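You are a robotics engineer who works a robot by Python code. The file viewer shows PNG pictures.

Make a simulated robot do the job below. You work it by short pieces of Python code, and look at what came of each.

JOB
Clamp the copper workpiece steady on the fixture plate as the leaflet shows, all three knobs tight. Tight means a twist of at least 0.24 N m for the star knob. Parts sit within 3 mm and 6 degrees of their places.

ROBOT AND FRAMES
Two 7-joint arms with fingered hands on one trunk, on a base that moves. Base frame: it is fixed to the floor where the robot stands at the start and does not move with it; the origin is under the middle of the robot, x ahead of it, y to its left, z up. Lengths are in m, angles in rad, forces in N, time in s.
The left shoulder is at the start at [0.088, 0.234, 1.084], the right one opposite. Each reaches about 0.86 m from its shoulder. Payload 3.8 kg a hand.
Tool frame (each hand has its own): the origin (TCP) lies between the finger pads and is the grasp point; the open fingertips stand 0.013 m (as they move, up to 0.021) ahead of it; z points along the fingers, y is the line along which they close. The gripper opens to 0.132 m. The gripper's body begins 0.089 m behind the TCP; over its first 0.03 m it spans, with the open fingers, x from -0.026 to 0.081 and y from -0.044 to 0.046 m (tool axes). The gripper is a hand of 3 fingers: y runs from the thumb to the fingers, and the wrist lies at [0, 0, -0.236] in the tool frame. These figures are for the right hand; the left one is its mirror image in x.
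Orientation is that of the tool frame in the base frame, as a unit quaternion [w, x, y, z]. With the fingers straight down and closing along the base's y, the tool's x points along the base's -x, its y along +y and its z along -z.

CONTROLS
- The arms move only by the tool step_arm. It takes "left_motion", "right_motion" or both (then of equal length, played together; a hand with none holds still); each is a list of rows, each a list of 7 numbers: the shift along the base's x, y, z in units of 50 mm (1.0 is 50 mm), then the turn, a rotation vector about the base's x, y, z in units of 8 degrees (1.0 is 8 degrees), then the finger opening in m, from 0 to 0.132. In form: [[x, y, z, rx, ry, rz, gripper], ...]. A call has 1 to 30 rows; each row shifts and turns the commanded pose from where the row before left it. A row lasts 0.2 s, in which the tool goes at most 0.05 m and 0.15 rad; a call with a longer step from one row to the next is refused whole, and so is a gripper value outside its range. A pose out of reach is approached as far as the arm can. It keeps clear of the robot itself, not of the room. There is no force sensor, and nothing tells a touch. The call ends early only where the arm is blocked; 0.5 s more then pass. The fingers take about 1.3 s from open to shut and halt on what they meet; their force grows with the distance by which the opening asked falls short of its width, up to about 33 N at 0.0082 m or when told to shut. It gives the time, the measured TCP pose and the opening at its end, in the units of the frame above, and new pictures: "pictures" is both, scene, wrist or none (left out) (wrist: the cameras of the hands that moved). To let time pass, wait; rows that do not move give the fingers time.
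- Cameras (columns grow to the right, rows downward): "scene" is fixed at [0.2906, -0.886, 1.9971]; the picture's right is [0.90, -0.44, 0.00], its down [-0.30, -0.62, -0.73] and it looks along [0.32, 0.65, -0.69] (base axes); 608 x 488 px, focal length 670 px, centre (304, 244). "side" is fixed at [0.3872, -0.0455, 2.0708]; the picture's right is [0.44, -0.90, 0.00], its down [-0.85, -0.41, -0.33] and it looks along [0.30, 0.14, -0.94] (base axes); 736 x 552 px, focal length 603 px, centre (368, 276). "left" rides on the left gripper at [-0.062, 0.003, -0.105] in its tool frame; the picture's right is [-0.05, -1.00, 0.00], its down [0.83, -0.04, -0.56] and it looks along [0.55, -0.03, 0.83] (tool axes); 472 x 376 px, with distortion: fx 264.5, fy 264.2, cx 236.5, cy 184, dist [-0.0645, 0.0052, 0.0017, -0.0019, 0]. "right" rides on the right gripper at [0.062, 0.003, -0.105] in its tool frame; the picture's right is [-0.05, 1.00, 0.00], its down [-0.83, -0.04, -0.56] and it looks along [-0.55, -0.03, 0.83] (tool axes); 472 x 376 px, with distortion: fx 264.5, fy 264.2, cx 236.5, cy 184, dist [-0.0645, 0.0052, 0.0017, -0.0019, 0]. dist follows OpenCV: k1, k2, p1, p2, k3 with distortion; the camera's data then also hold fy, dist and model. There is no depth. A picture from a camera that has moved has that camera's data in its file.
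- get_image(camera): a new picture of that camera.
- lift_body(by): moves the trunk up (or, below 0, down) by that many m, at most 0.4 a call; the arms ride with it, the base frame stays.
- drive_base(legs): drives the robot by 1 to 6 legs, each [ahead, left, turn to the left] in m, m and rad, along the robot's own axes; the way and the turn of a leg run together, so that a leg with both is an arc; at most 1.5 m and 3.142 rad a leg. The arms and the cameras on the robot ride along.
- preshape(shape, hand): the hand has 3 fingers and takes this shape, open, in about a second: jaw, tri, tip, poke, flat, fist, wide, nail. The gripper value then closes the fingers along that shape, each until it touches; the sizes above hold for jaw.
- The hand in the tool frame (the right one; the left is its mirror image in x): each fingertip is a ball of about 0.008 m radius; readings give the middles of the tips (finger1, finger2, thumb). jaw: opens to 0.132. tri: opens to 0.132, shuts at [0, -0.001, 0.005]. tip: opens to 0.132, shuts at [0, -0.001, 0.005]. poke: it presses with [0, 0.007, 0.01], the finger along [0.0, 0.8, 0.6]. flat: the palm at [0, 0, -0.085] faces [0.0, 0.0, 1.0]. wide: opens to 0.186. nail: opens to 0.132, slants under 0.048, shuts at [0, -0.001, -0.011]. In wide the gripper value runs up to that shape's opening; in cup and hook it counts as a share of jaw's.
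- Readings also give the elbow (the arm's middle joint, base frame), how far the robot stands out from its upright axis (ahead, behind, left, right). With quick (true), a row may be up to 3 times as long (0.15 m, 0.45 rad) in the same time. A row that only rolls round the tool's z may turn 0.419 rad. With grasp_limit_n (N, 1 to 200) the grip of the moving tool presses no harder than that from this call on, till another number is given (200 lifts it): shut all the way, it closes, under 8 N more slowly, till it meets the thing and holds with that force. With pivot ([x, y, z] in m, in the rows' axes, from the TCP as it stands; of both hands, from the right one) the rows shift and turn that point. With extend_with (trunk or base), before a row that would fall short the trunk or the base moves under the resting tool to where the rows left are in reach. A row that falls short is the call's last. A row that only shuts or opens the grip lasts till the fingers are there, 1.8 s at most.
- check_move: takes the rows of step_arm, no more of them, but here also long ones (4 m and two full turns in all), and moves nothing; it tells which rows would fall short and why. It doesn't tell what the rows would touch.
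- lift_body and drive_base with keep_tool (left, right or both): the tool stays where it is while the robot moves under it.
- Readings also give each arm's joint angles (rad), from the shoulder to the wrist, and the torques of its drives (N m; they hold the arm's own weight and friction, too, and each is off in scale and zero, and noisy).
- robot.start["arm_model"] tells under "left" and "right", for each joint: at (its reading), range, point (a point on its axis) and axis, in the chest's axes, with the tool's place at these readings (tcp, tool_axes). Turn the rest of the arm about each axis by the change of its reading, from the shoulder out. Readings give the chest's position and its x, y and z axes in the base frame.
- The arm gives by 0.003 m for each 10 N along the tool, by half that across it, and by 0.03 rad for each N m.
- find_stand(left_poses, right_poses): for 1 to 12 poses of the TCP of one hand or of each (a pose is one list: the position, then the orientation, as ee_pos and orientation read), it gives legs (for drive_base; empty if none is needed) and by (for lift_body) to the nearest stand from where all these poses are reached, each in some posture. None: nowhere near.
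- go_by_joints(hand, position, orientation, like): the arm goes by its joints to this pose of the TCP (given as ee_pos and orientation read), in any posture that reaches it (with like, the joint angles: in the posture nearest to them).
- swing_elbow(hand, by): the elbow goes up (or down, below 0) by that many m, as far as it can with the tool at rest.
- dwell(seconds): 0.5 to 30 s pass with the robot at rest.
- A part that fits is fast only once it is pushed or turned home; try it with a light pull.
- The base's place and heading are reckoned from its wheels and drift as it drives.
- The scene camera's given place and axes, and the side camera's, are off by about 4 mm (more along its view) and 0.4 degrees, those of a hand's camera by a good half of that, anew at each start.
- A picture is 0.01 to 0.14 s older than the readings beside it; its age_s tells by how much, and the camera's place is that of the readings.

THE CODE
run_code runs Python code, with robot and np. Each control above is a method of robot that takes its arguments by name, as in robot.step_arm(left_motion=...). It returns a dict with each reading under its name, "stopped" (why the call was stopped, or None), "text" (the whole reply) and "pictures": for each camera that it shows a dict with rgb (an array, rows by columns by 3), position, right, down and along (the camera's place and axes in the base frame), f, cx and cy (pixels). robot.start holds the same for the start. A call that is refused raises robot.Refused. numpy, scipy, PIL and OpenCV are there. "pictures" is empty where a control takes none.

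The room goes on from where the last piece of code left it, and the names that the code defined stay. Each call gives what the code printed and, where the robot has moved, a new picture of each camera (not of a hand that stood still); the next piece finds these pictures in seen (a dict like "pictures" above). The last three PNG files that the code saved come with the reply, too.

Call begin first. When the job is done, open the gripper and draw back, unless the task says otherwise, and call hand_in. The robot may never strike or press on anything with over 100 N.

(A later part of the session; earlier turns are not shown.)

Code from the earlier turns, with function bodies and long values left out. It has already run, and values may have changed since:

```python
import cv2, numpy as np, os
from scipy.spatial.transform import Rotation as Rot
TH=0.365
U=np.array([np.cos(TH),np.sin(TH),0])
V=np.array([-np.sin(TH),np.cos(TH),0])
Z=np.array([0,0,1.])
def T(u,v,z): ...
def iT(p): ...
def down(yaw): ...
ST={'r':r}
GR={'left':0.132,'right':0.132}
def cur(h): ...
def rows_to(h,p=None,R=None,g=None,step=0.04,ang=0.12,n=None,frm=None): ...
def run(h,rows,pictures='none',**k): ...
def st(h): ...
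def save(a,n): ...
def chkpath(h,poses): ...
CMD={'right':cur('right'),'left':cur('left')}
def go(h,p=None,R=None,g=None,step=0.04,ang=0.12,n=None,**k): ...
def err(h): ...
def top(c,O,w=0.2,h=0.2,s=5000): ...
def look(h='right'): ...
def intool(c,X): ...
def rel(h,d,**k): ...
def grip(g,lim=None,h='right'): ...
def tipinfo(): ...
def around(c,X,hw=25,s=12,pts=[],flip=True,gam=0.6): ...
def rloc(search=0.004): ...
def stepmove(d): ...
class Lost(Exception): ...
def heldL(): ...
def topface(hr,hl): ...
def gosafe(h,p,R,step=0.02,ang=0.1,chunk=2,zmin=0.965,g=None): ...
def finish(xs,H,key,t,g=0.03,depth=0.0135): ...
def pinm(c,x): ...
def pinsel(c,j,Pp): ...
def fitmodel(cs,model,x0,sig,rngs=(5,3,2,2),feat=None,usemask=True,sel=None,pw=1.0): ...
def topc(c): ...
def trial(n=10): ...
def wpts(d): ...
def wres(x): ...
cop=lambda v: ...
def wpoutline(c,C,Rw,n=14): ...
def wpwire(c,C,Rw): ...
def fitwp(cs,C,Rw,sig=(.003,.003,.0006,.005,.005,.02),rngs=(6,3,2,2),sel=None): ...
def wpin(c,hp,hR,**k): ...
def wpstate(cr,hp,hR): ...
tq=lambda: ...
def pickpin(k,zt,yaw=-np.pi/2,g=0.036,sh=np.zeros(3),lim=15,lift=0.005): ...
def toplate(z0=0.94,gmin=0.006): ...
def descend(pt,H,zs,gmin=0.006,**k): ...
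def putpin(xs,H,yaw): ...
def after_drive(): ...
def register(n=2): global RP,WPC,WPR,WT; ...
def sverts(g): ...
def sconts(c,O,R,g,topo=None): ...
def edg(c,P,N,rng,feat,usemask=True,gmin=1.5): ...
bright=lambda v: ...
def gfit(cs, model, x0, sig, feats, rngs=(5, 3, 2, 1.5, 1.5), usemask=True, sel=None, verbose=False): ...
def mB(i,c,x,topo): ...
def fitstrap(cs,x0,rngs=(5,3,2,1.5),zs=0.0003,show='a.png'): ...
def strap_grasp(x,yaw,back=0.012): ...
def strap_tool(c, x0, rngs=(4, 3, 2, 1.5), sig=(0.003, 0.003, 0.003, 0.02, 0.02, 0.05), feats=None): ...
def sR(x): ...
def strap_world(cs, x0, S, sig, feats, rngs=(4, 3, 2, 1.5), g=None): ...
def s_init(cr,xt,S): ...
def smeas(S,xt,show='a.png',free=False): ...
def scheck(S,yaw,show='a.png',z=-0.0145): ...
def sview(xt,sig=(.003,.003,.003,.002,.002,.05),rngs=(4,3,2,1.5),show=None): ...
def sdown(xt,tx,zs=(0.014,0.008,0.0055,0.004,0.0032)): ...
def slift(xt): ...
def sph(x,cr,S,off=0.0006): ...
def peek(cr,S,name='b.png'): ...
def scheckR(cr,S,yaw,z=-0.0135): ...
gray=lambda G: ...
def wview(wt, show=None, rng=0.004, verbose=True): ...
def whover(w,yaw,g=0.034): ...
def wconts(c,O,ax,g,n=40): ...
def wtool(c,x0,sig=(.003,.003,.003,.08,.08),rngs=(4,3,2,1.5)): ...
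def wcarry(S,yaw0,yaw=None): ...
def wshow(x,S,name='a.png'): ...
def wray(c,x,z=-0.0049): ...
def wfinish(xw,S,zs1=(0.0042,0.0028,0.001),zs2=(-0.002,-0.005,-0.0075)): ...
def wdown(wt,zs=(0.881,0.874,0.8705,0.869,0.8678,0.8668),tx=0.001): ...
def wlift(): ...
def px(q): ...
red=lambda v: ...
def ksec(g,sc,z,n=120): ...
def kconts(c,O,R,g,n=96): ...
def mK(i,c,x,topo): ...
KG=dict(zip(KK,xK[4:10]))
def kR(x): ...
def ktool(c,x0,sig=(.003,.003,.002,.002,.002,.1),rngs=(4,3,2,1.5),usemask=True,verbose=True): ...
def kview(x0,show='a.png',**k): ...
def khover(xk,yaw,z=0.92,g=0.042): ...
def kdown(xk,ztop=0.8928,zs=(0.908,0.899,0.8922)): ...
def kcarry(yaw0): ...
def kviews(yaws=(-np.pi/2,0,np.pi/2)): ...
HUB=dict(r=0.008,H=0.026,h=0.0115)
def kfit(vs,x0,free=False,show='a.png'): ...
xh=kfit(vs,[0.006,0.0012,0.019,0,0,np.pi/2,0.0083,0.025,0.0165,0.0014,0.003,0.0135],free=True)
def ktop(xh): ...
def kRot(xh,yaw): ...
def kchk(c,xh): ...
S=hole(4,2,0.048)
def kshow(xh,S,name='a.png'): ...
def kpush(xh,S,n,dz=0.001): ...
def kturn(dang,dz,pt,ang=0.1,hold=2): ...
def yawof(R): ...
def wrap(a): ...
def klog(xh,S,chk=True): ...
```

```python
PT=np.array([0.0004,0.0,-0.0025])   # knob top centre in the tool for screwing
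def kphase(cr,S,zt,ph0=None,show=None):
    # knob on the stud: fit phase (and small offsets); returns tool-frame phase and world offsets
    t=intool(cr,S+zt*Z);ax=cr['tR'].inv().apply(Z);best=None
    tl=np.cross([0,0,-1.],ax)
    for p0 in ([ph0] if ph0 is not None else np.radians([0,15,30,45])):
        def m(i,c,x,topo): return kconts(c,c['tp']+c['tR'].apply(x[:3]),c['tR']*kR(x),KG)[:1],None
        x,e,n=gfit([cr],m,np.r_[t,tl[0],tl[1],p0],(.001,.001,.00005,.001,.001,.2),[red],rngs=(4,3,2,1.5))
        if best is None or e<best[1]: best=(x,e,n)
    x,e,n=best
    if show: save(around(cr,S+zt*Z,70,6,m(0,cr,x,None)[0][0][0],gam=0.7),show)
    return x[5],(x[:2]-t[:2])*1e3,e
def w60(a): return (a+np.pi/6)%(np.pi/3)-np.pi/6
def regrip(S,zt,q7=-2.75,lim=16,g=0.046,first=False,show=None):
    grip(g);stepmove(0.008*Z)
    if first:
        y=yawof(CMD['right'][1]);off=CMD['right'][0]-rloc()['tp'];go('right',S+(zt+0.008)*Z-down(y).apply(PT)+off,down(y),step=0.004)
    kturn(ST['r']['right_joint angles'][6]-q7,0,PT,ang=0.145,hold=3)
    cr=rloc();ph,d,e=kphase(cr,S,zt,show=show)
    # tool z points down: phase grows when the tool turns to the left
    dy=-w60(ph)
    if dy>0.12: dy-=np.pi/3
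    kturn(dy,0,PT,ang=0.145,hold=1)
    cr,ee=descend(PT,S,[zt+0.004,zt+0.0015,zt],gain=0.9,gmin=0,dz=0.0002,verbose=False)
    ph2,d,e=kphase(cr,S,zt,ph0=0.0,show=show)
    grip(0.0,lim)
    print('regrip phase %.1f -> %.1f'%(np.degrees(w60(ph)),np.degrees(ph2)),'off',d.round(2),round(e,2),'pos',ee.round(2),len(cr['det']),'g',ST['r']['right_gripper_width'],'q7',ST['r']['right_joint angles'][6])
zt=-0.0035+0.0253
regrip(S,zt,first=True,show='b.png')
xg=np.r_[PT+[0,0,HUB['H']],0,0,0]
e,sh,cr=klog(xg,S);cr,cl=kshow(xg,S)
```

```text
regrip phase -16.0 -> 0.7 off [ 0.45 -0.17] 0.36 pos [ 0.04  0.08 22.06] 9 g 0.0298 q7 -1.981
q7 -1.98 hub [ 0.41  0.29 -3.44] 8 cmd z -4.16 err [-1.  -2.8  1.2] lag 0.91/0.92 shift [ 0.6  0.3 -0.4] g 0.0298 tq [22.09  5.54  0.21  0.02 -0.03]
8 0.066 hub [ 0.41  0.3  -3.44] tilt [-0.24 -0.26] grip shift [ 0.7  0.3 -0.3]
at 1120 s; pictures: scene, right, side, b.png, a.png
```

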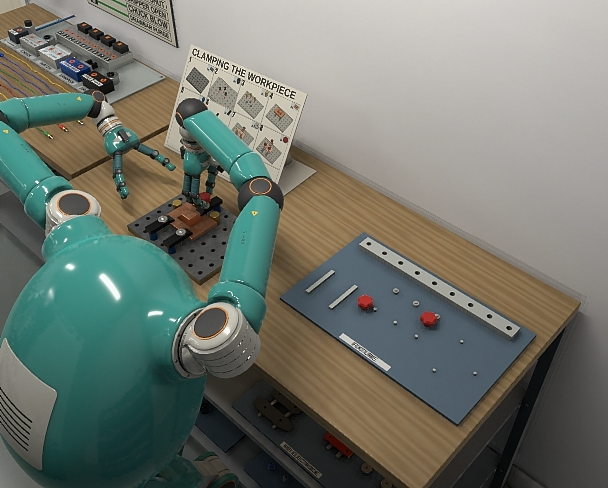

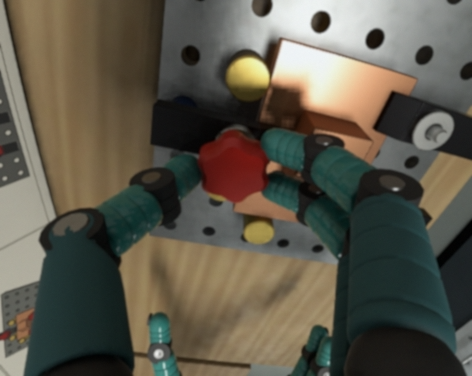

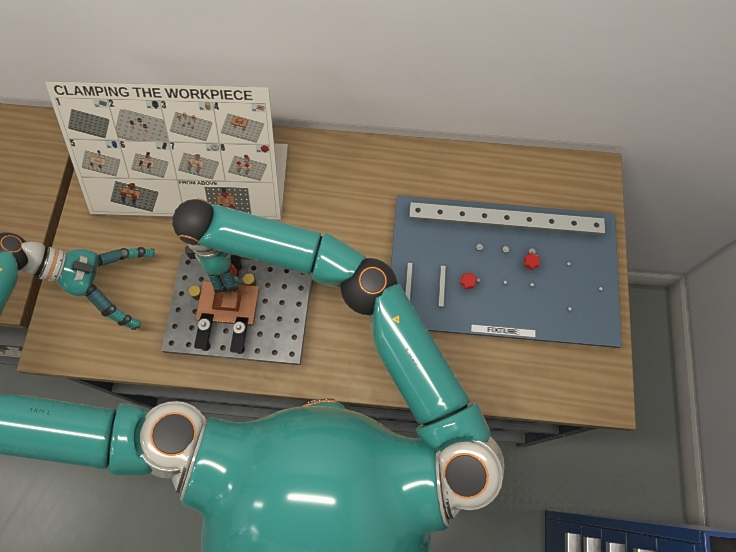

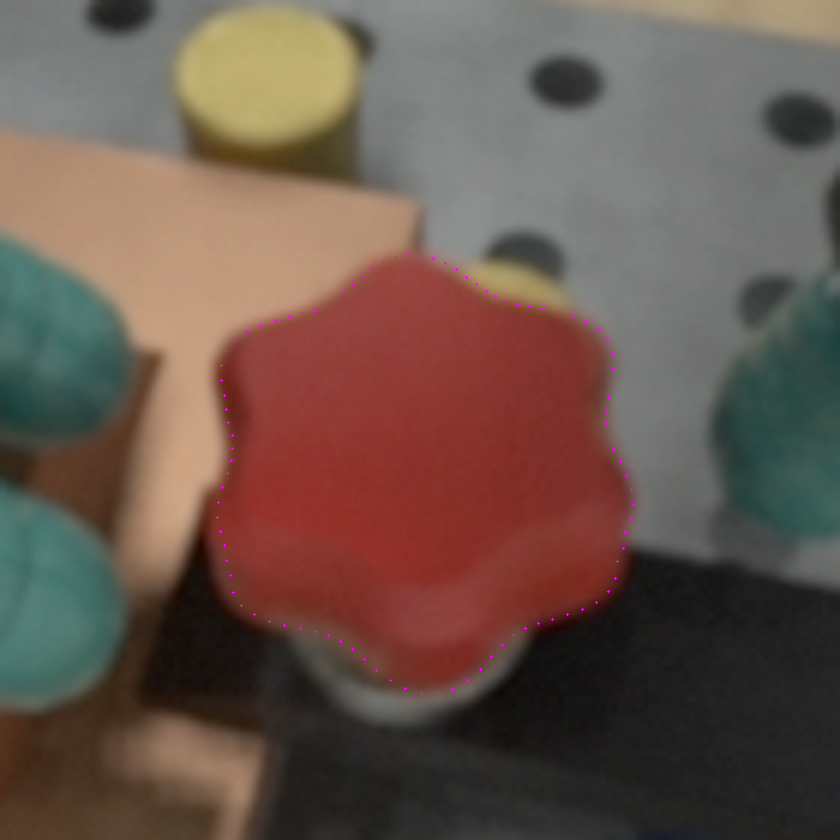

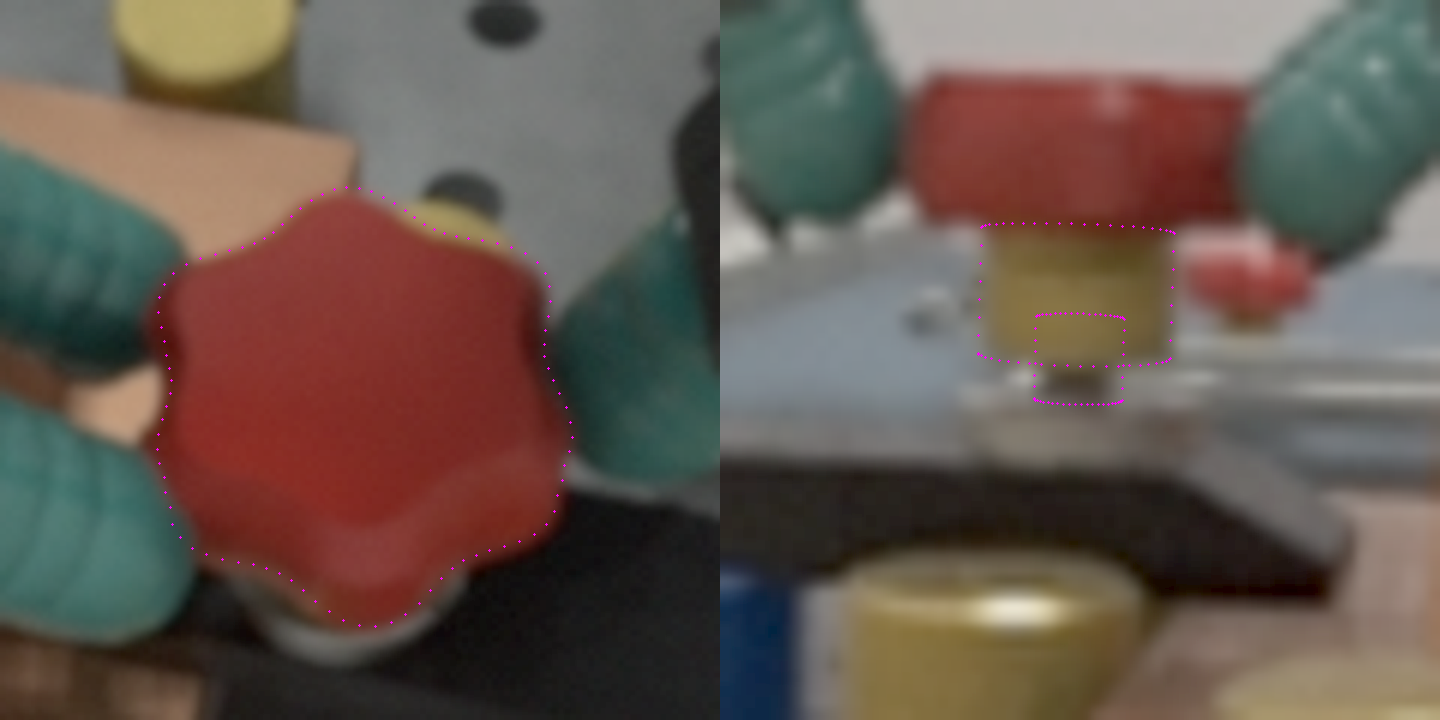

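```python
PITCH=0.00125
def stroke(S,zt,qend=2.45,seg=0.9,tmax=0.13):
    q=ST['r']['right_joint angles'][6];tot=qend-q;n=int(np.ceil(tot/seg));a=tot/n
    for i in range(n):
        kturn(-a,-PITCH*a/6.283,PT,ang=0.12);zt-=PITCH*a/6.283
        e,sh,cr=klog(xg,S)
        if abs(tq()[6])>tmax or abs(sh[2])>5 or ST['r']['stopped']: return zt,True
    return zt,False
zt,stop=stroke(S,zt)
if not stop:
    regrip(S,zt,q7=-2.8);zt,stop=stroke(S,zt)
print(zt,stop);cr,cl=kshow(xg,S)
```

```text
q7 -1.09 hub [ 0.47 -0.35 -3.68] 7 cmd z -4.34 err [-1.2 -3.2  1.1] lag 0.70/0.73 shift [ 0.2  0.1 -0.7] g 0.0288 tq [21.73  5.34  0.61 -0.36 -0.01]
q7 -0.20 hub [ 0.36 -0.36 -3.87] 10 cmd z -4.51 err [-1.3 -2.8  2.6] lag 0.55/0.61 shift [-0.1  0.2 -2.6] g 0.0287 tq [22.93  5.71  0.42  0.26 -0.03]
q7 0.68 hub [-0.24 -0.38 -4.08] 11 cmd z -4.69 err [-1.6 -2.7  2.5] lag 0.73/0.68 shift [ 0.2  0.8 -4.3] g 0.0287 tq [22.76  5.99  0.67  0.56  0.07]
q7 1.57 hub [-0.58 -0.15 -4.01] 13 cmd z -4.87 err [-1.5 -2.6  2.6] lag 0.53/0.58 shift [ 0.6  0.6 -4. ] g 0.0287 tq [22.45  5.68  0.09  0.28  0.  ]
q7 2.45 hub [-0.37  0.51 -4.28] 17 cmd z -5.04 err [-1.3 -1.4  1.6] lag 0.62/0.54 shift [ 0.2 -0.1 -4.7] g 0.029 tq [24.26  6.1   0.13  0.05 -0.03]
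regrip phase -4.0 -> 0.1 off [0.01 0.68] 0.44 pos [-0.13  0.2  20.6 ] 18 g 0.0281 q7 -2.859
q7 -1.98 hub [ 0.27  0.24 -5.12] 8 cmd z -6.06 err [-0.9 -2.3  2.8] lag 0.67/0.70 shift [ 0.3 -0.1 -0.5] g 0.0275 tq [22.66  5.3   0.33 -0.11 -0.06]
q7 -1.09 hub [ 0.37 -0.18 -5.19] 7 cmd z -6.24 err [-0.9 -2.6  2.9] lag 0.73/0.71 shift [ 0.   0.2 -1.2] g 0.0275 tq [21.25  5.67  0.64 -0.45  0.01]
q7 -0.21 hub [ 0.39 -0.53 -5.22] 8 cmd z -6.41 err [-1.5 -1.9  2.1] lag 0.71/0.71 shift [-0.3  0.5 -3.6] g 0.0274 tq [23.43  5.84  0.14  0.28 -0.01]
q7 0.68 hub [-0.18 -0.46 -5.26] 11 cmd z -6.59 err [-1.8 -1.7  2.1] lag 0.72/0.82 shift [ 0.2  0.7 -4.5] g 0.0273 tq [24.97  6.19  0.13  0.41 -0.03]
q7 1.57 hub [-0.52 -0.09 -5.19] 13 cmd z -6.77 err [-1.4 -1.5  1.4] lag 0.26/0.25 shift [ 0.6  0.4 -3.9] g 0.0268 tq [24.9   6.34 -0.01  0.25 -0.03]
q7 2.45 hub [-0.34  0.44 -5.19] 18 cmd z -6.94 err [-1.3 -1.2  1.7] lag 0.32/0.40 shift [ 0.2 -0.2 -4.8] g 0.027 tq [26.3   6.75 -0.04  0.28 -0.02]
0.019862231418112376 False
18 0.072 hub [-0.34  0.44 -5.19] tilt [-0.03  0.08] grip shift [ 0.3 -0.1 -5. ]
at 1161 s; pictures: scene, right, side, a.png
```

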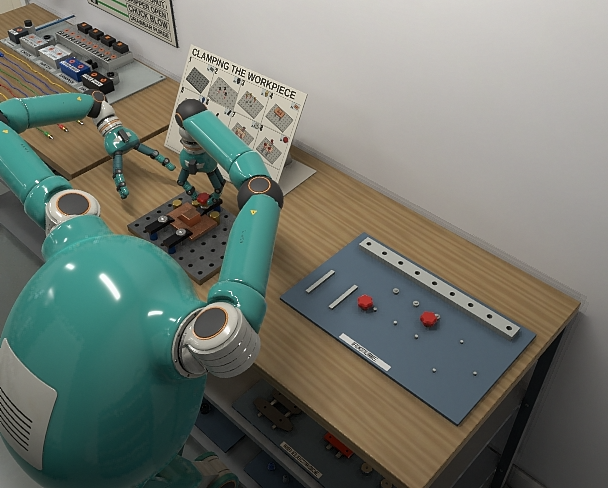

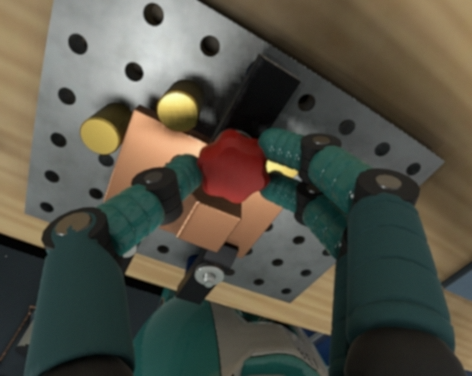

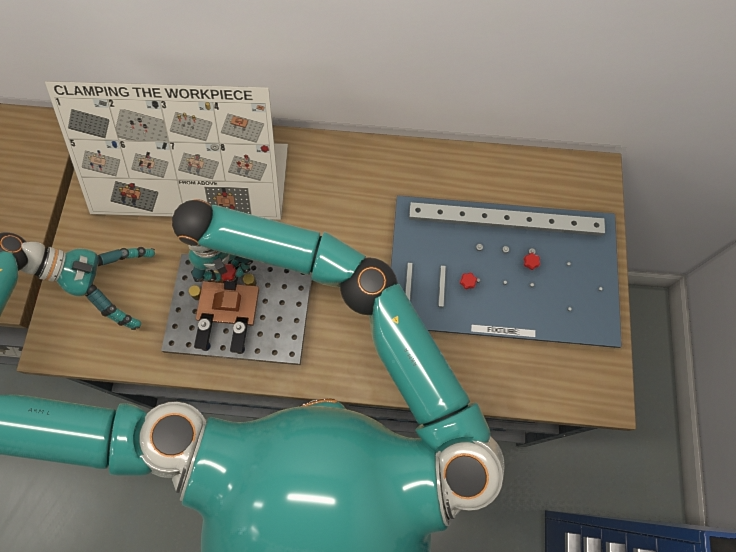

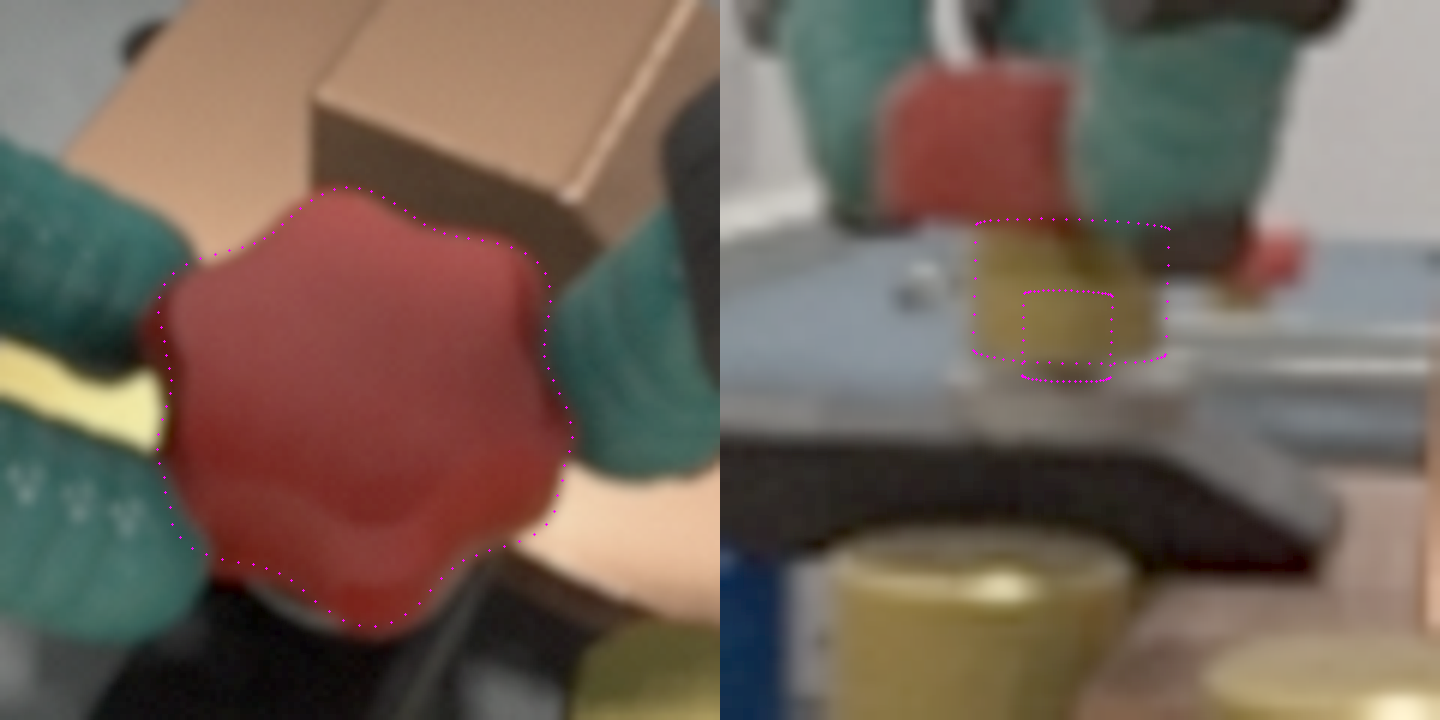

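```python
def stroke(S,zt,qend=2.45,seg=0.9,tmax=0.13):
    q=ST['r']['right_joint angles'][6];tot=qend-q;n=int(np.ceil(tot/seg));a=tot/n
    for i in range(n):
        kturn(-a,-PITCH*a/6.283,PT,ang=0.12);zt-=PITCH*a/6.283
        e,sh,cr=klog(xg,S)
        if abs(tq()[6])>tmax or abs(sh[2])>9 or ST['r']['stopped']: return zt,True
    return zt,False
for k in range(2):
    regrip(S,zt,q7=-2.78);zt,stop=stroke(S,zt,seg=0.9 if k==0 else 0.45)
    if stop: break
print(zt,stop);cr,cl=kshow(xg,S)
```

```text
regrip phase -5.4 -> 1.3 off [-0.01  0.65] 0.37 pos [-0.24  0.22 19.61] 18 g 0.0257 q7 -2.864
q7 -1.98 hub [ 0.55  0.54 -6.35] 8 cmd z -8.41 err [-0.8 -0.8  3.6] lag 0.57/0.65 shift [ 0.4  0.3 -0.3] g 0.0257 tq [21.77  5.44  0.57 -0.7   0.04]
q7 -1.10 hub [ 0.85 -0.36 -6.3 ] 7 cmd z -8.59 err [ 0.  -0.2  3.5] lag 0.19/0.28 shift [0.1 0.5 0.8] g 0.0253 tq [22.93  5.38  0.47 -0.59  0.03]
q7 -0.21 hub [ 0.58 -0.91 -6.41] 9 cmd z -8.76 err [-0.3 -0.4  3.6] lag 0.26/0.26 shift [-0.3  0.9 -2.1] g 0.0252 tq [24.27  6.45  0.45  0.55  0.03]
q7 0.67 hub [-0.32 -1.01 -6.48] 11 cmd z -8.94 err [-1.1 -1.4  3.5] lag 0.64/0.62 shift [ 0.4  1.3 -2.5] g 0.0252 tq [26.25  7.32  0.33  0.53  0.07]
q7 1.56 hub [-1.   -0.37 -6.18] 13 cmd z -9.11 err [-1.6  0.3  3.8] lag 0.41/0.45 shift [ 0.9  0.9 -2. ] g 0.0251 tq [26.02  6.83 -0.12  0.58 -0.02]
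q7 2.44 hub [-0.89  0.58 -6.4 ] 18 cmd z -9.29 err [-0.6 -1.2  2.9] lag 0.37/0.23 shift [ 0.7  0.4 -2.5] g 0.025 tq [25.65  6.66 -0.44  0.01  0.09]
regrip phase -2.5 -> -0.0 off [0.17 0.58] 0.45 pos [-0.16  0.29 18.75] 13 g 0.0263 q7 -2.82
q7 -2.37 hub [ 0.2   0.44 -7.58] 11 cmd z -10.15 err [-0.3 -0.7  4.1] lag 0.21/0.25 shift [ 0.5  0.1 -2.2] g 0.0271 tq [22.3   5.45  0.53 -0.72  0.04]
q7 -1.93 hub [ 0.39  0.23 -7.39] 8 cmd z -10.24 err [-0.2 -1.   4.3] lag 0.27/0.38 shift [ 0.3  0.1 -3.2] g 0.0271 tq [22.65  5.91  0.6  -0.63  0.04]
q7 -1.49 hub [ 0.55 -0.07 -7.46] 7 cmd z -10.33 err [-1.4 -1.2  4. ] lag 0.26/0.28 shift [-0.3  0.2 -3. ] g 0.0271 tq [22.41  5.93  0.58 -0.54  0.05]
q7 -1.06 hub [ 0.61 -0.25 -7.31] 7 cmd z -10.41 err [-1.5 -1.3  4.3] lag 0.79/0.75 shift [ 0.1  0.3 -0.4] g 0.0266 tq [24.39  6.94  0.45 -0.45  0.01]
q7 -0.61 hub [ 0.58 -0.49 -7.22] 9 cmd z -10.50 err [-1.6 -1.3  4.5] lag 0.28/0.23 shift [-0.3  0.4 -3.3] g 0.0265 tq [25.9   7.35  0.5   0.6   0.02]
q7 -0.18 hub [ 0.16 -0.72 -7.29] 8 cmd z -10.59 err [-1.8 -1.3  4.4] lag 0.34/0.48 shift [-0.5  0.7 -2.4] g 0.0265 tq [25.68  7.46  0.55  0.76  0.05]
q7 0.26 hub [-0.17 -0.72 -7.3 ] 9 cmd z -10.68 err [-0.6 -2.3  3.5] lag 0.42/0.39 shift [-0.1  1.  -5.3] g 0.0265 tq [25.88  7.43  0.5   0.85  0.03]
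q7 0.69 hub [-0.42 -0.67 -7.2 ] 11 cmd z -10.76 err [-0.6 -2.3  3.9] lag 0.56/0.41 shift [ 0.3  1.3 -4.1] g 0.0255 tq [27.77  7.58  0.06  0.23  0.  ]
q7 1.13 hub [-0.25 -0.4  -6.48] 10 cmd z -10.85 err [-1.7 -1.2  5.4] lag 0.70/0.51 shift [ 1.   0.5 -5.7] g 0.0252 tq [25.69  7.55  0.05  0.65  0.04]
q7 1.57 hub [-0.53 -0.21 -6.49] 13 cmd z -10.94 err [-1.7 -1.1  5.4] lag 0.69/0.73 shift [ 1.1  0.3 -5.9] g 0.0252 tq [25.83  6.94 -0.1   0.38  0.02]
q7 2.01 hub [-0.66  0.08 -6.6 ] 11 cmd z -11.02 err [-1.7 -1.   5.4] lag 0.88/0.80 shift [ 1.2  0.1 -5.6] g 0.0252 tq [26.52  6.83 -0.07  0.15  0.12]
q7 2.45 hub [-0.54  0.54 -6.66] 18 cmd z -11.11 err [-0.4 -0.8  4.5] lag 0.85/0.77 shift [ 0.9  0.4 -6. ] g 0.0246 tq [26.46  6.9  -0.05  0.4   0.08]
0.017756549419067316 False
18 0.075 hub [-0.54  0.54 -6.64] tilt [-0.09 -0.12] grip shift [ 0.8  0.2 -6.3]
at 1223 s; pictures: scene, side, a.png
```

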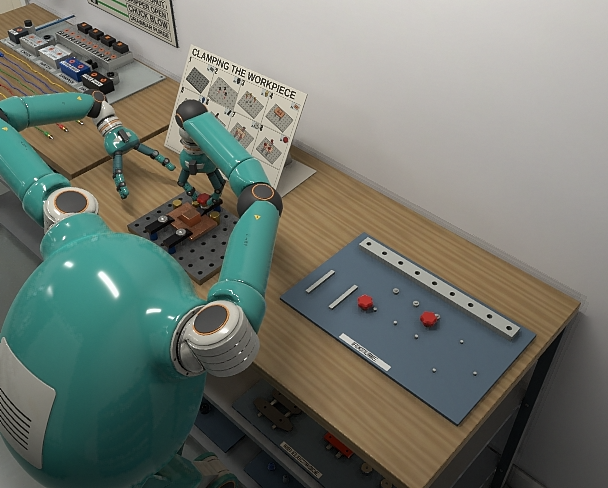

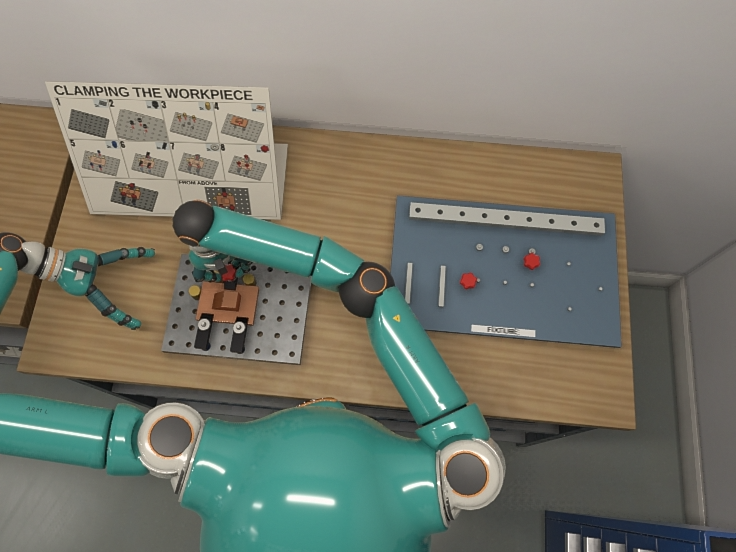

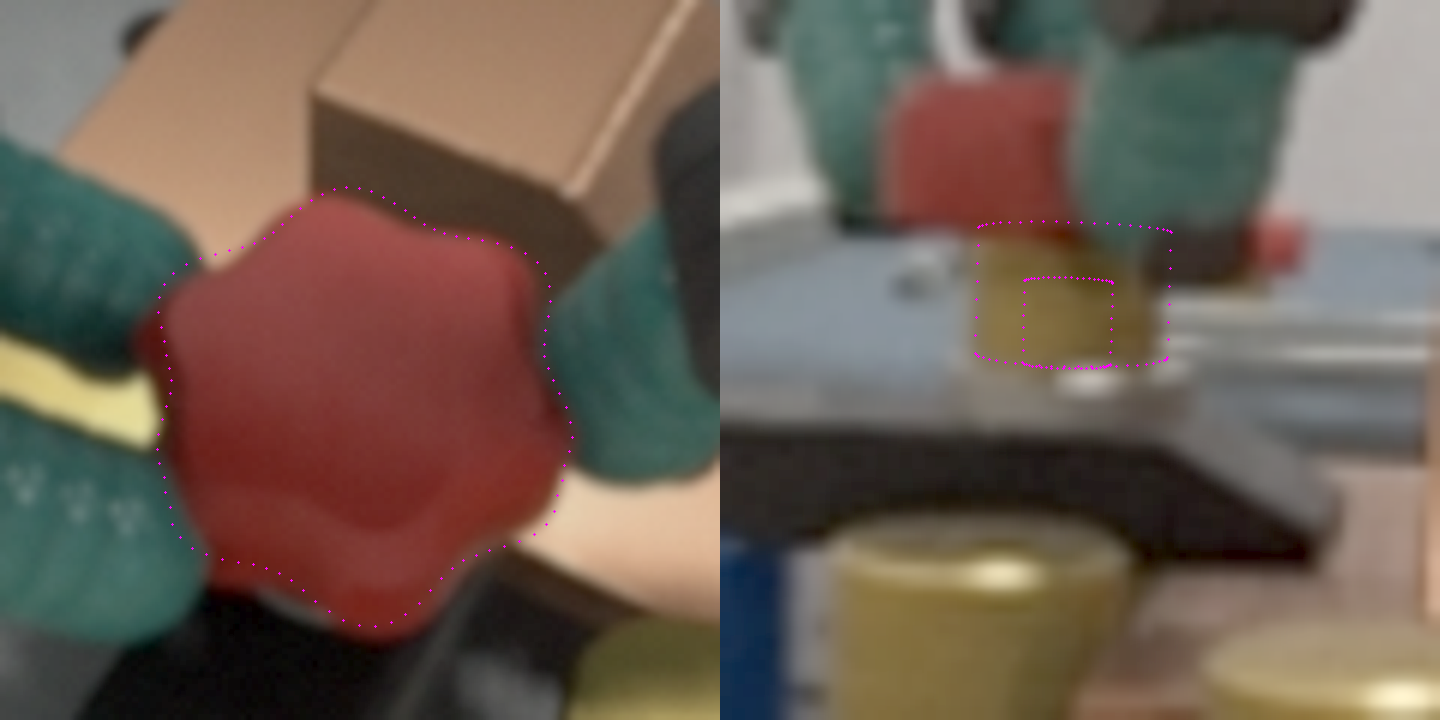

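```python
regrip(S,zt,q7=-2.78)
LOG=[]
def tight_step(S,a):
    kturn(-a,0,PT,ang=0.06,hold=2)
    ts=[tq()[6]]
    e,sh,cr=klog(xg,S)
    return ts[0],sh,cr
for i in range(22):
    t,sh,cr=tight_step(S,0.2)
    if abs(t)>0.15 or abs(sh[2])>9 or ST['r']['right_joint angles'][6]>2.6: break
cr,cl=kshow(xg,S)
```

```text
regrip phase -7.2 -> -1.1 off [ 0.43 -0.16] 0.35 pos [-0.07 -0.19 17.8 ] 8 g 0.0265 q7 -1.855
q7 -1.66 hub [ 0.88 -0.15 -8.34] 5 cmd z -12.41 err [-1.6 -1.7  5.7] lag 0.79/0.77 shift [ 0.   0.6 -6.2] g 0.0268 tq [22.21  5.31  0.28  0.11  0.11]
q7 -1.46 hub [ 0.73 -0.23 -8.19] 7 cmd z -12.41 err [-1.7 -1.7  5.7] lag 0.91/0.98 shift [-0.   0.4 -6. ] g 0.0268 tq [22.25  5.77  0.42  0.23  0.12]
q7 -1.27 hub [ 0.64 -0.41 -8.15] 7 cmd z -12.41 err [-1.7 -1.8  5.7] lag 1.10/1.09 shift [-0.1  0.5 -7.2] g 0.027 tq [21.51  5.58  0.3   0.12  0.16]
7 0.064 hub [ 0.66 -0.41 -8.17] tilt [-0.12  0.07] grip shift [-0.   0.6 -7.3]
at 1243 s; pictures: scene, right, side, a.png
```

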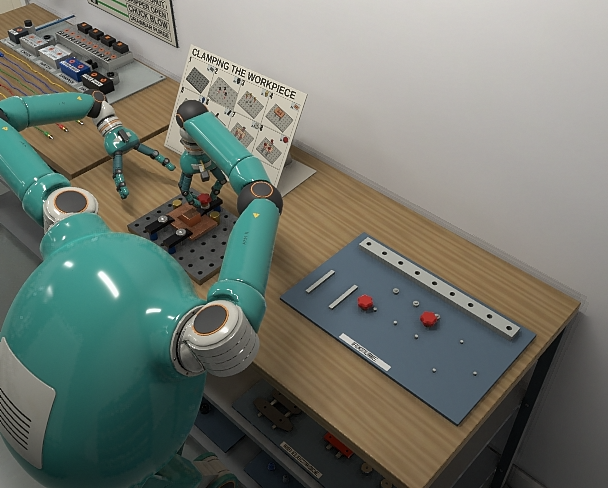

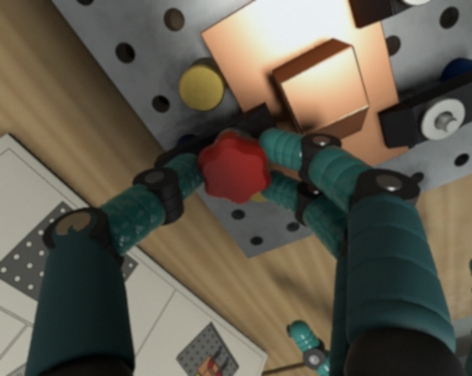

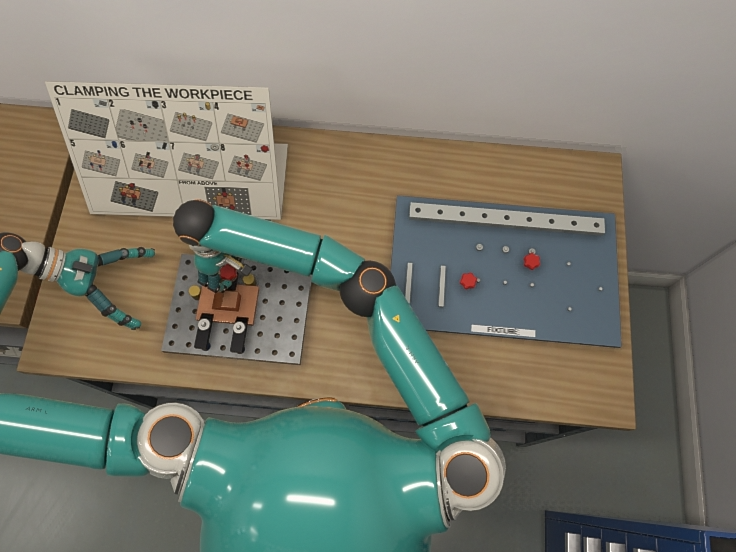

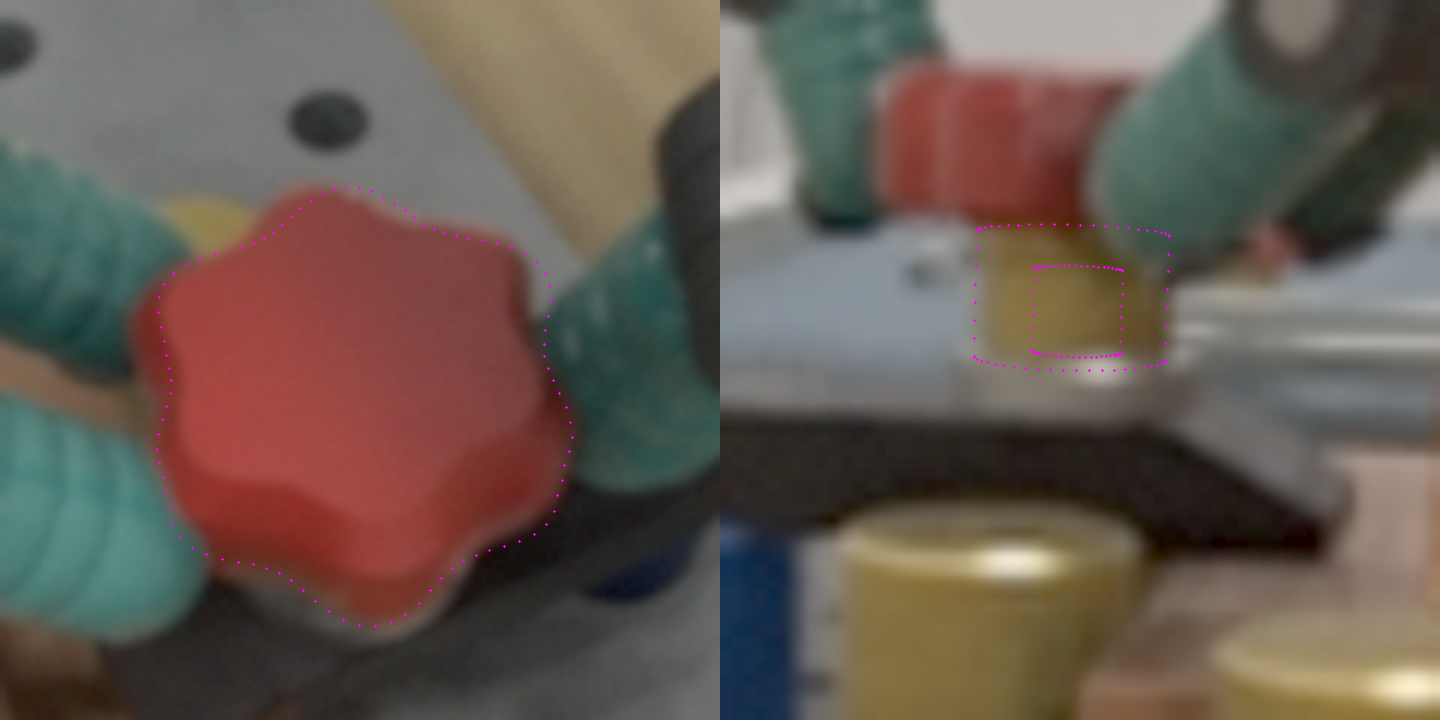

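```python
grip(0.046);rel('right',0.03*Z,step=0.008);robot.dwell(seconds=0.5)
def resync():
    p,R=cur('right');y=yawof(R);print('resync',err('right'));CMD['right']=(p,R)
resync()
go('right',T(0.72,0.05,1.0),down(0.6));go('right',T(0.74,-0.2,0.98),down(0.0),g=0.06)
go('right',T(0.765,-0.353,0.94),down(0.0));robot.dwell(seconds=0.5);st('right')
def kfind(u,v,ztop=0.8945):
    c=look('right');best=None
    for p0 in np.radians([0,15,30,45]):
        def m(i,c,x,topo): return kconts(c,T(*x[:3]),Rot.from_euler('z',TH+x[3]),KG)[:1],None
        x,e,n=gfit([c],m,[u,v,ztop,p0],(.004,.004,.00005,.2),[red],rngs=(9,6,4,3,2,1.5))
        if best is None or e<best[1]: best=(x,e,n)
    x,e,n=best;print(x,e,n)
    save(np.hstack([around(c,T(*x[:3]),60,6,m(0,c,x,None)[0][0][0],gam=0.7),top(c,T(u,v,0.88),0.16,0.16,4500)]),'a.png')
    return x
xK2=kfind(0.7665,-0.353)
```

```text
resync (array([-1.5, -0.7,  6. ]), array([0. , 0. , 0.6]))
right uvz [ 0.765  -0.3532  0.9405] rot [ 0.11 -0.02  0.07] g 0.0601 q [1.861, 1.435, -1.119, 1.99, 1.794, -1.655, -0.564]
[ 0.7683 -0.3547  0.8945 -0.2856] 0.27240760260116503 78
at 1252 s; pictures: scene, right, side, a.png
```

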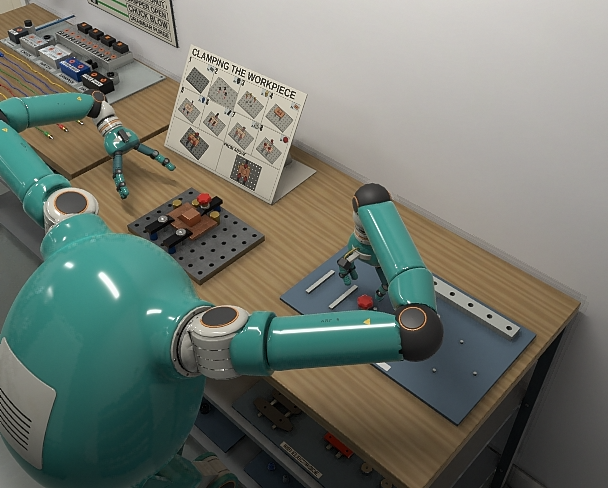

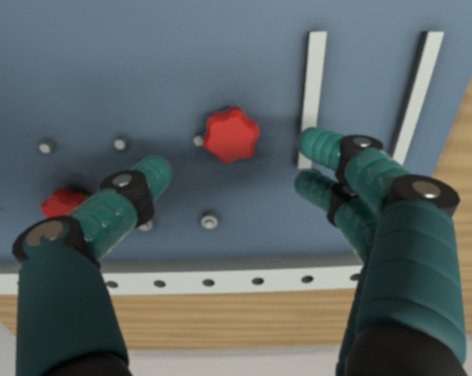

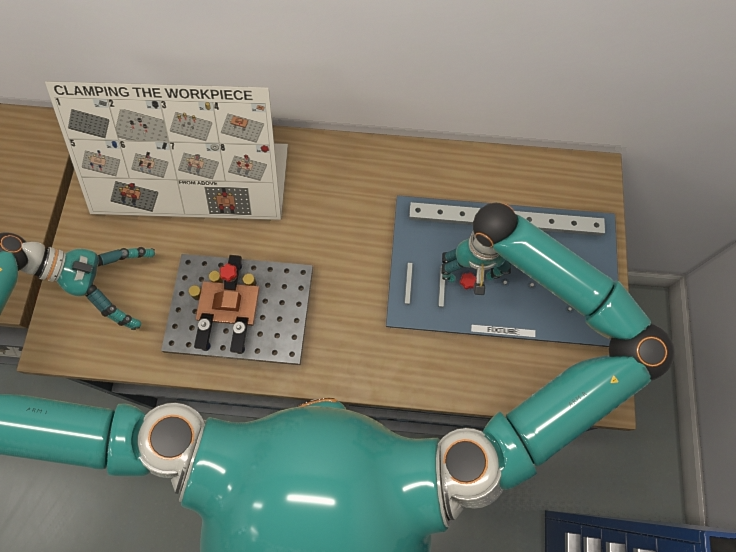

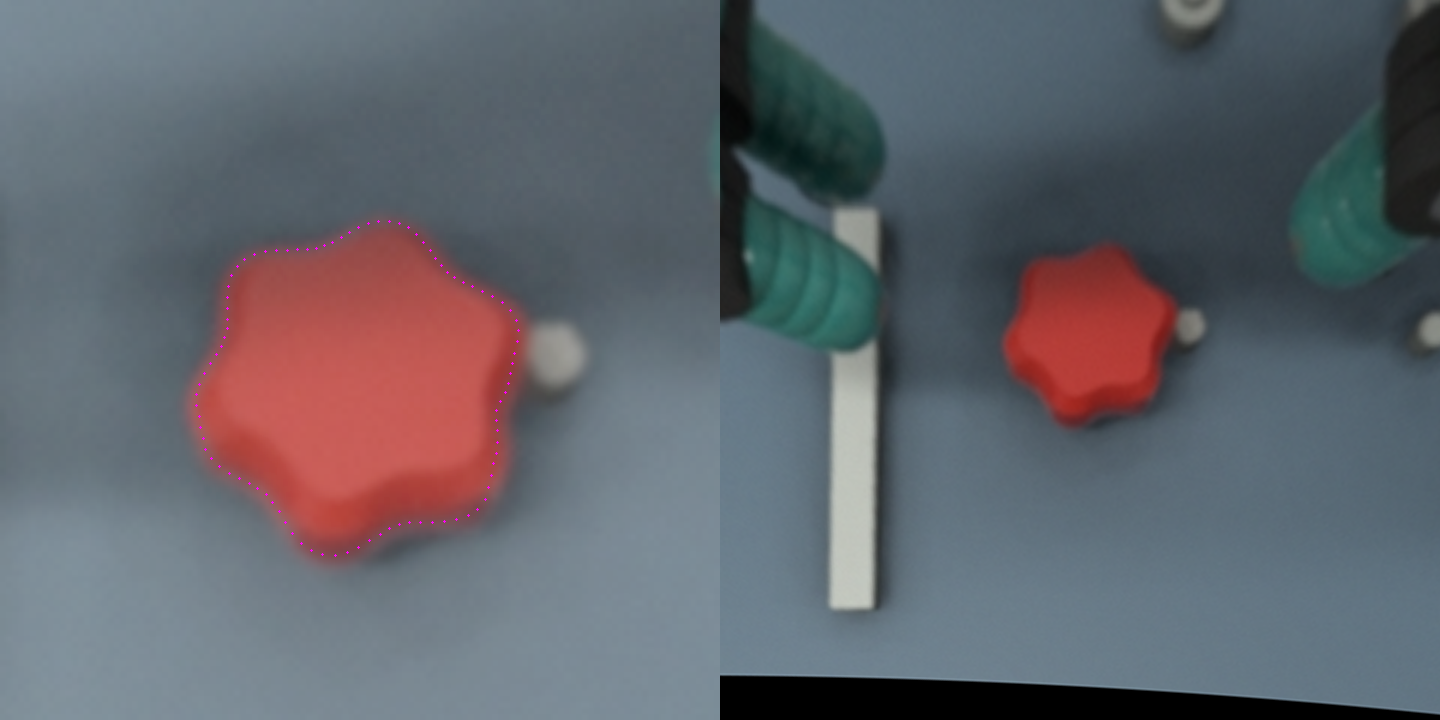

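```python
KG0=dict(KG)
def kpick(xk,yaw,ztop=0.8945):
    R=down(yaw);p=T(xk[0],xk[1],0)-R.apply([PT[0],PT[1],0])
    t=chkpath('right',[(p+0.94*Z,R),(p+0.89*Z,R)]);print(t)
    if 'fall short' in t: raise Lost('reach')
    go('right',p+0.94*Z,R,g=0.044);go('right',p+0.92*Z,step=0.01);robot.dwell(seconds=0.5)
    sg=(.003,.003,.00005,.001,.001,.1)
    x=kview(np.array([PT[0],PT[1],0.92-ztop,0,0,0]),sig=sg,rngs=(8,6,4,3,2,1.5))
    kturn(-x[5],0,x[:3]);x[5]=0
    for z in (0.909,0.899,ztop+PT[2]):
        d=np.array([(x[0]-PT[0])*0.9,(x[1]-PT[1])*0.9,CMD['right'][0][2]-z])
        stepmove(CMD['right'][1].apply(d));x[:3]-=d;x=kview(x,sig=sg)
    if np.abs(x[:2]-PT[:2]).max()>0.0015: raise Lost('off centre')
    grip(0.0,16);robot.dwell(seconds=0.5);tipinfo();x=kview(x,sig=sg,show='b.png')
    rel('right',0.004*Z,step=0.002);rel('right',0.016*Z,step=0.004);robot.dwell(seconds=0.5);tipinfo()
    return kview(x,sig=sg)
xk=kpick(xK2,xK2[3]+np.pi/3)
```

```text
every row is in reach
knob [ 0.9  0.2 25.5] [-0.  -0.   0.2] 0.36 79 g 0.0431 z 0.92
knob [ 0.4 -0.3 14.5] [-0. -0. -0.] 0.38 79 g 0.0431 z 0.909
knob [0.4 0.5 4.4] [-0.  -0.   0.7] 0.41 65 g 0.0431 z 0.899
knob [ 0.3 -0.4 -2.6] [-0. -0. -0.] 0.43 71 g 0.0431 z 0.892
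g 0.0269 tips [[12.0, 22.0, 4.7], [-12.3, 19.0, 4.4], [0.0, -22.0, 4.2]] err (array([ 0.2, -0.1, -1.4]), array([0.11, 0.02, 0.08]))
knob [ 0.5  0.8 -2.6] [-0.  -0.   0.7] 0.31 68 g 0.0269 z 0.892
g 0.0265 tips [[12.0, 22.0, 4.7], [-12.3, 19.0, 4.4], [0.0, -22.0, 4.2]] err (array([ 0.7, -0.7, -0.3]), array([ 0.25, -0.07,  0.08]))
knob [ 1.   0.6 -2.6] [-0.  -0.   1.1] 0.41 64 g 0.0265 z 0.912
at 1264 s; pictures: scene, right, side, b.png, a.png
```

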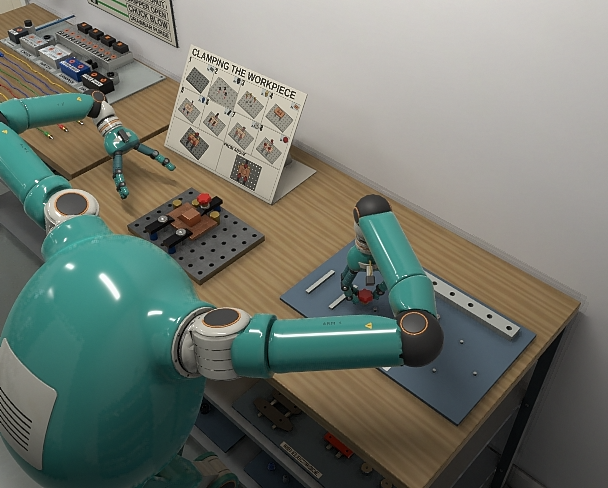

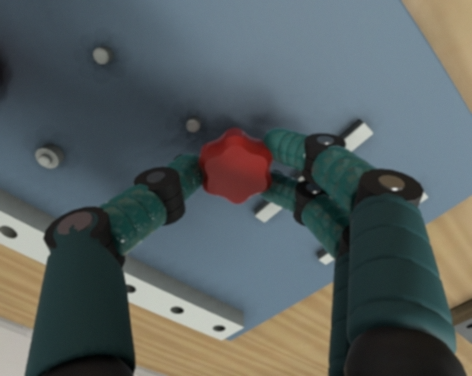

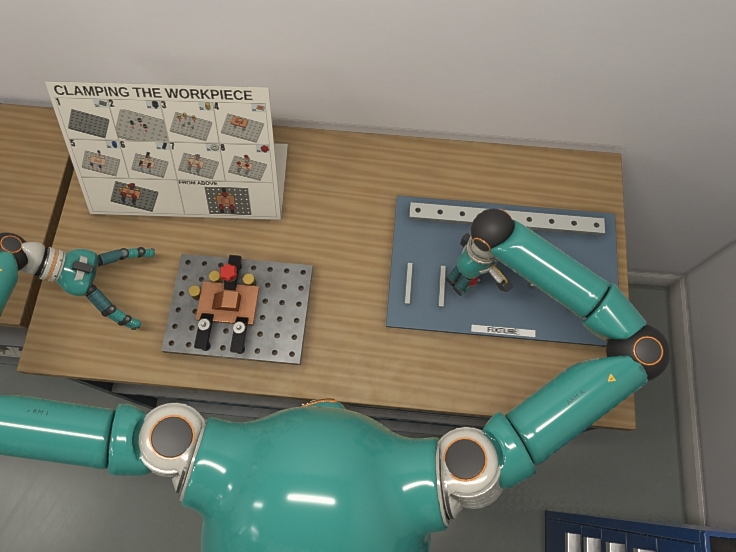

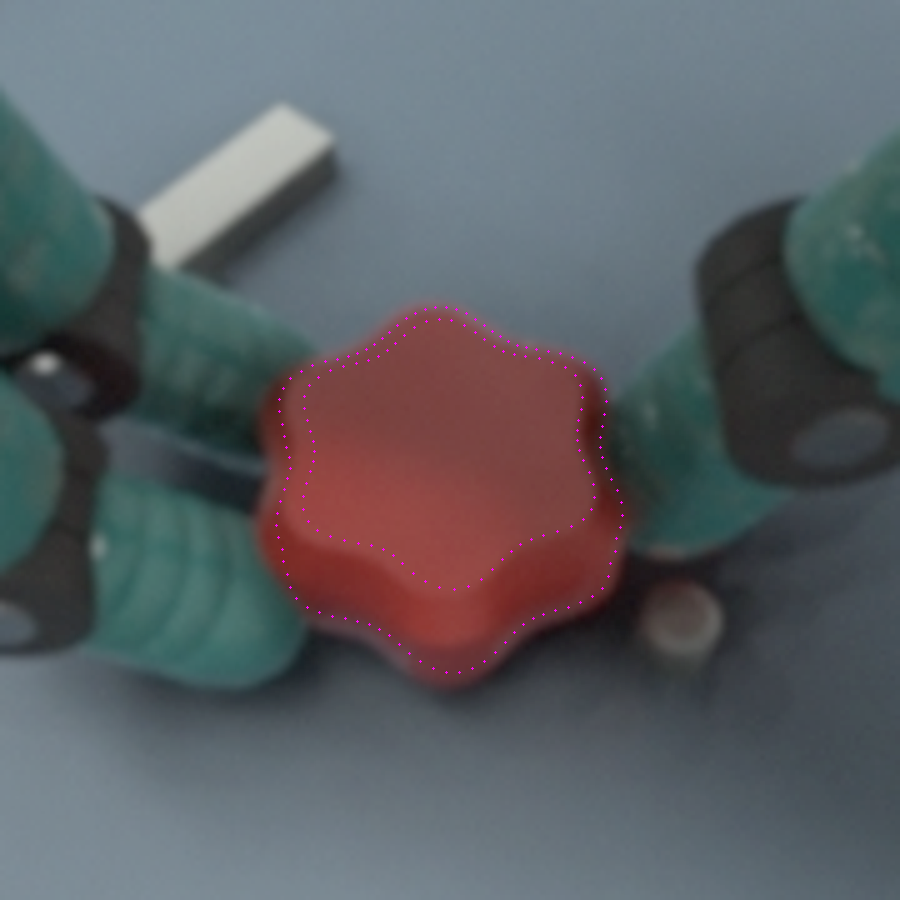

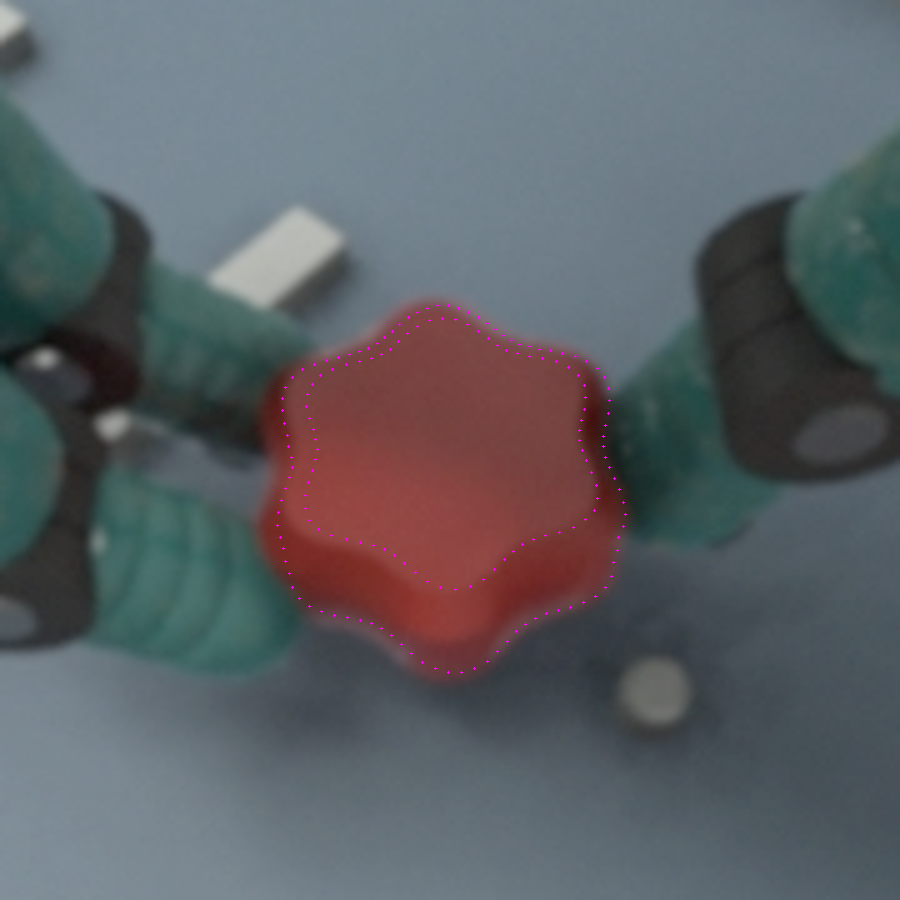

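```python
kcarry(yawof(CMD['right'][1]))
vs=kviews((-np.pi/2,0))
xh=kfit(vs,[0.003,0.001,0.019,0,0,0,HUB['r'],HUB['H']])
print([kchk(v['cr'],xh) for v in vs])
```

```text
every row is in reach
 g 0.0265 g 0.0265 g 0.0265 g 0.0265 g 0.0264
 g 0.0264
13 0.044
 g 0.0263
16 0.064
[(29, -0.09), (12, -0.13), (29, 0.09), (5, 0.28), (65, -0.03), (42, -0.19)]
hub [ 2.66  1.38 19.52] [ 0.51 -0.11 -0.25] [ 8.68 25.39] 0.2 182
[array([ 0. , -0.1,  0.1]), array([-1.8, -0.4, -0.9])]
at 1279 s; pictures: scene, right, side, a.png
```

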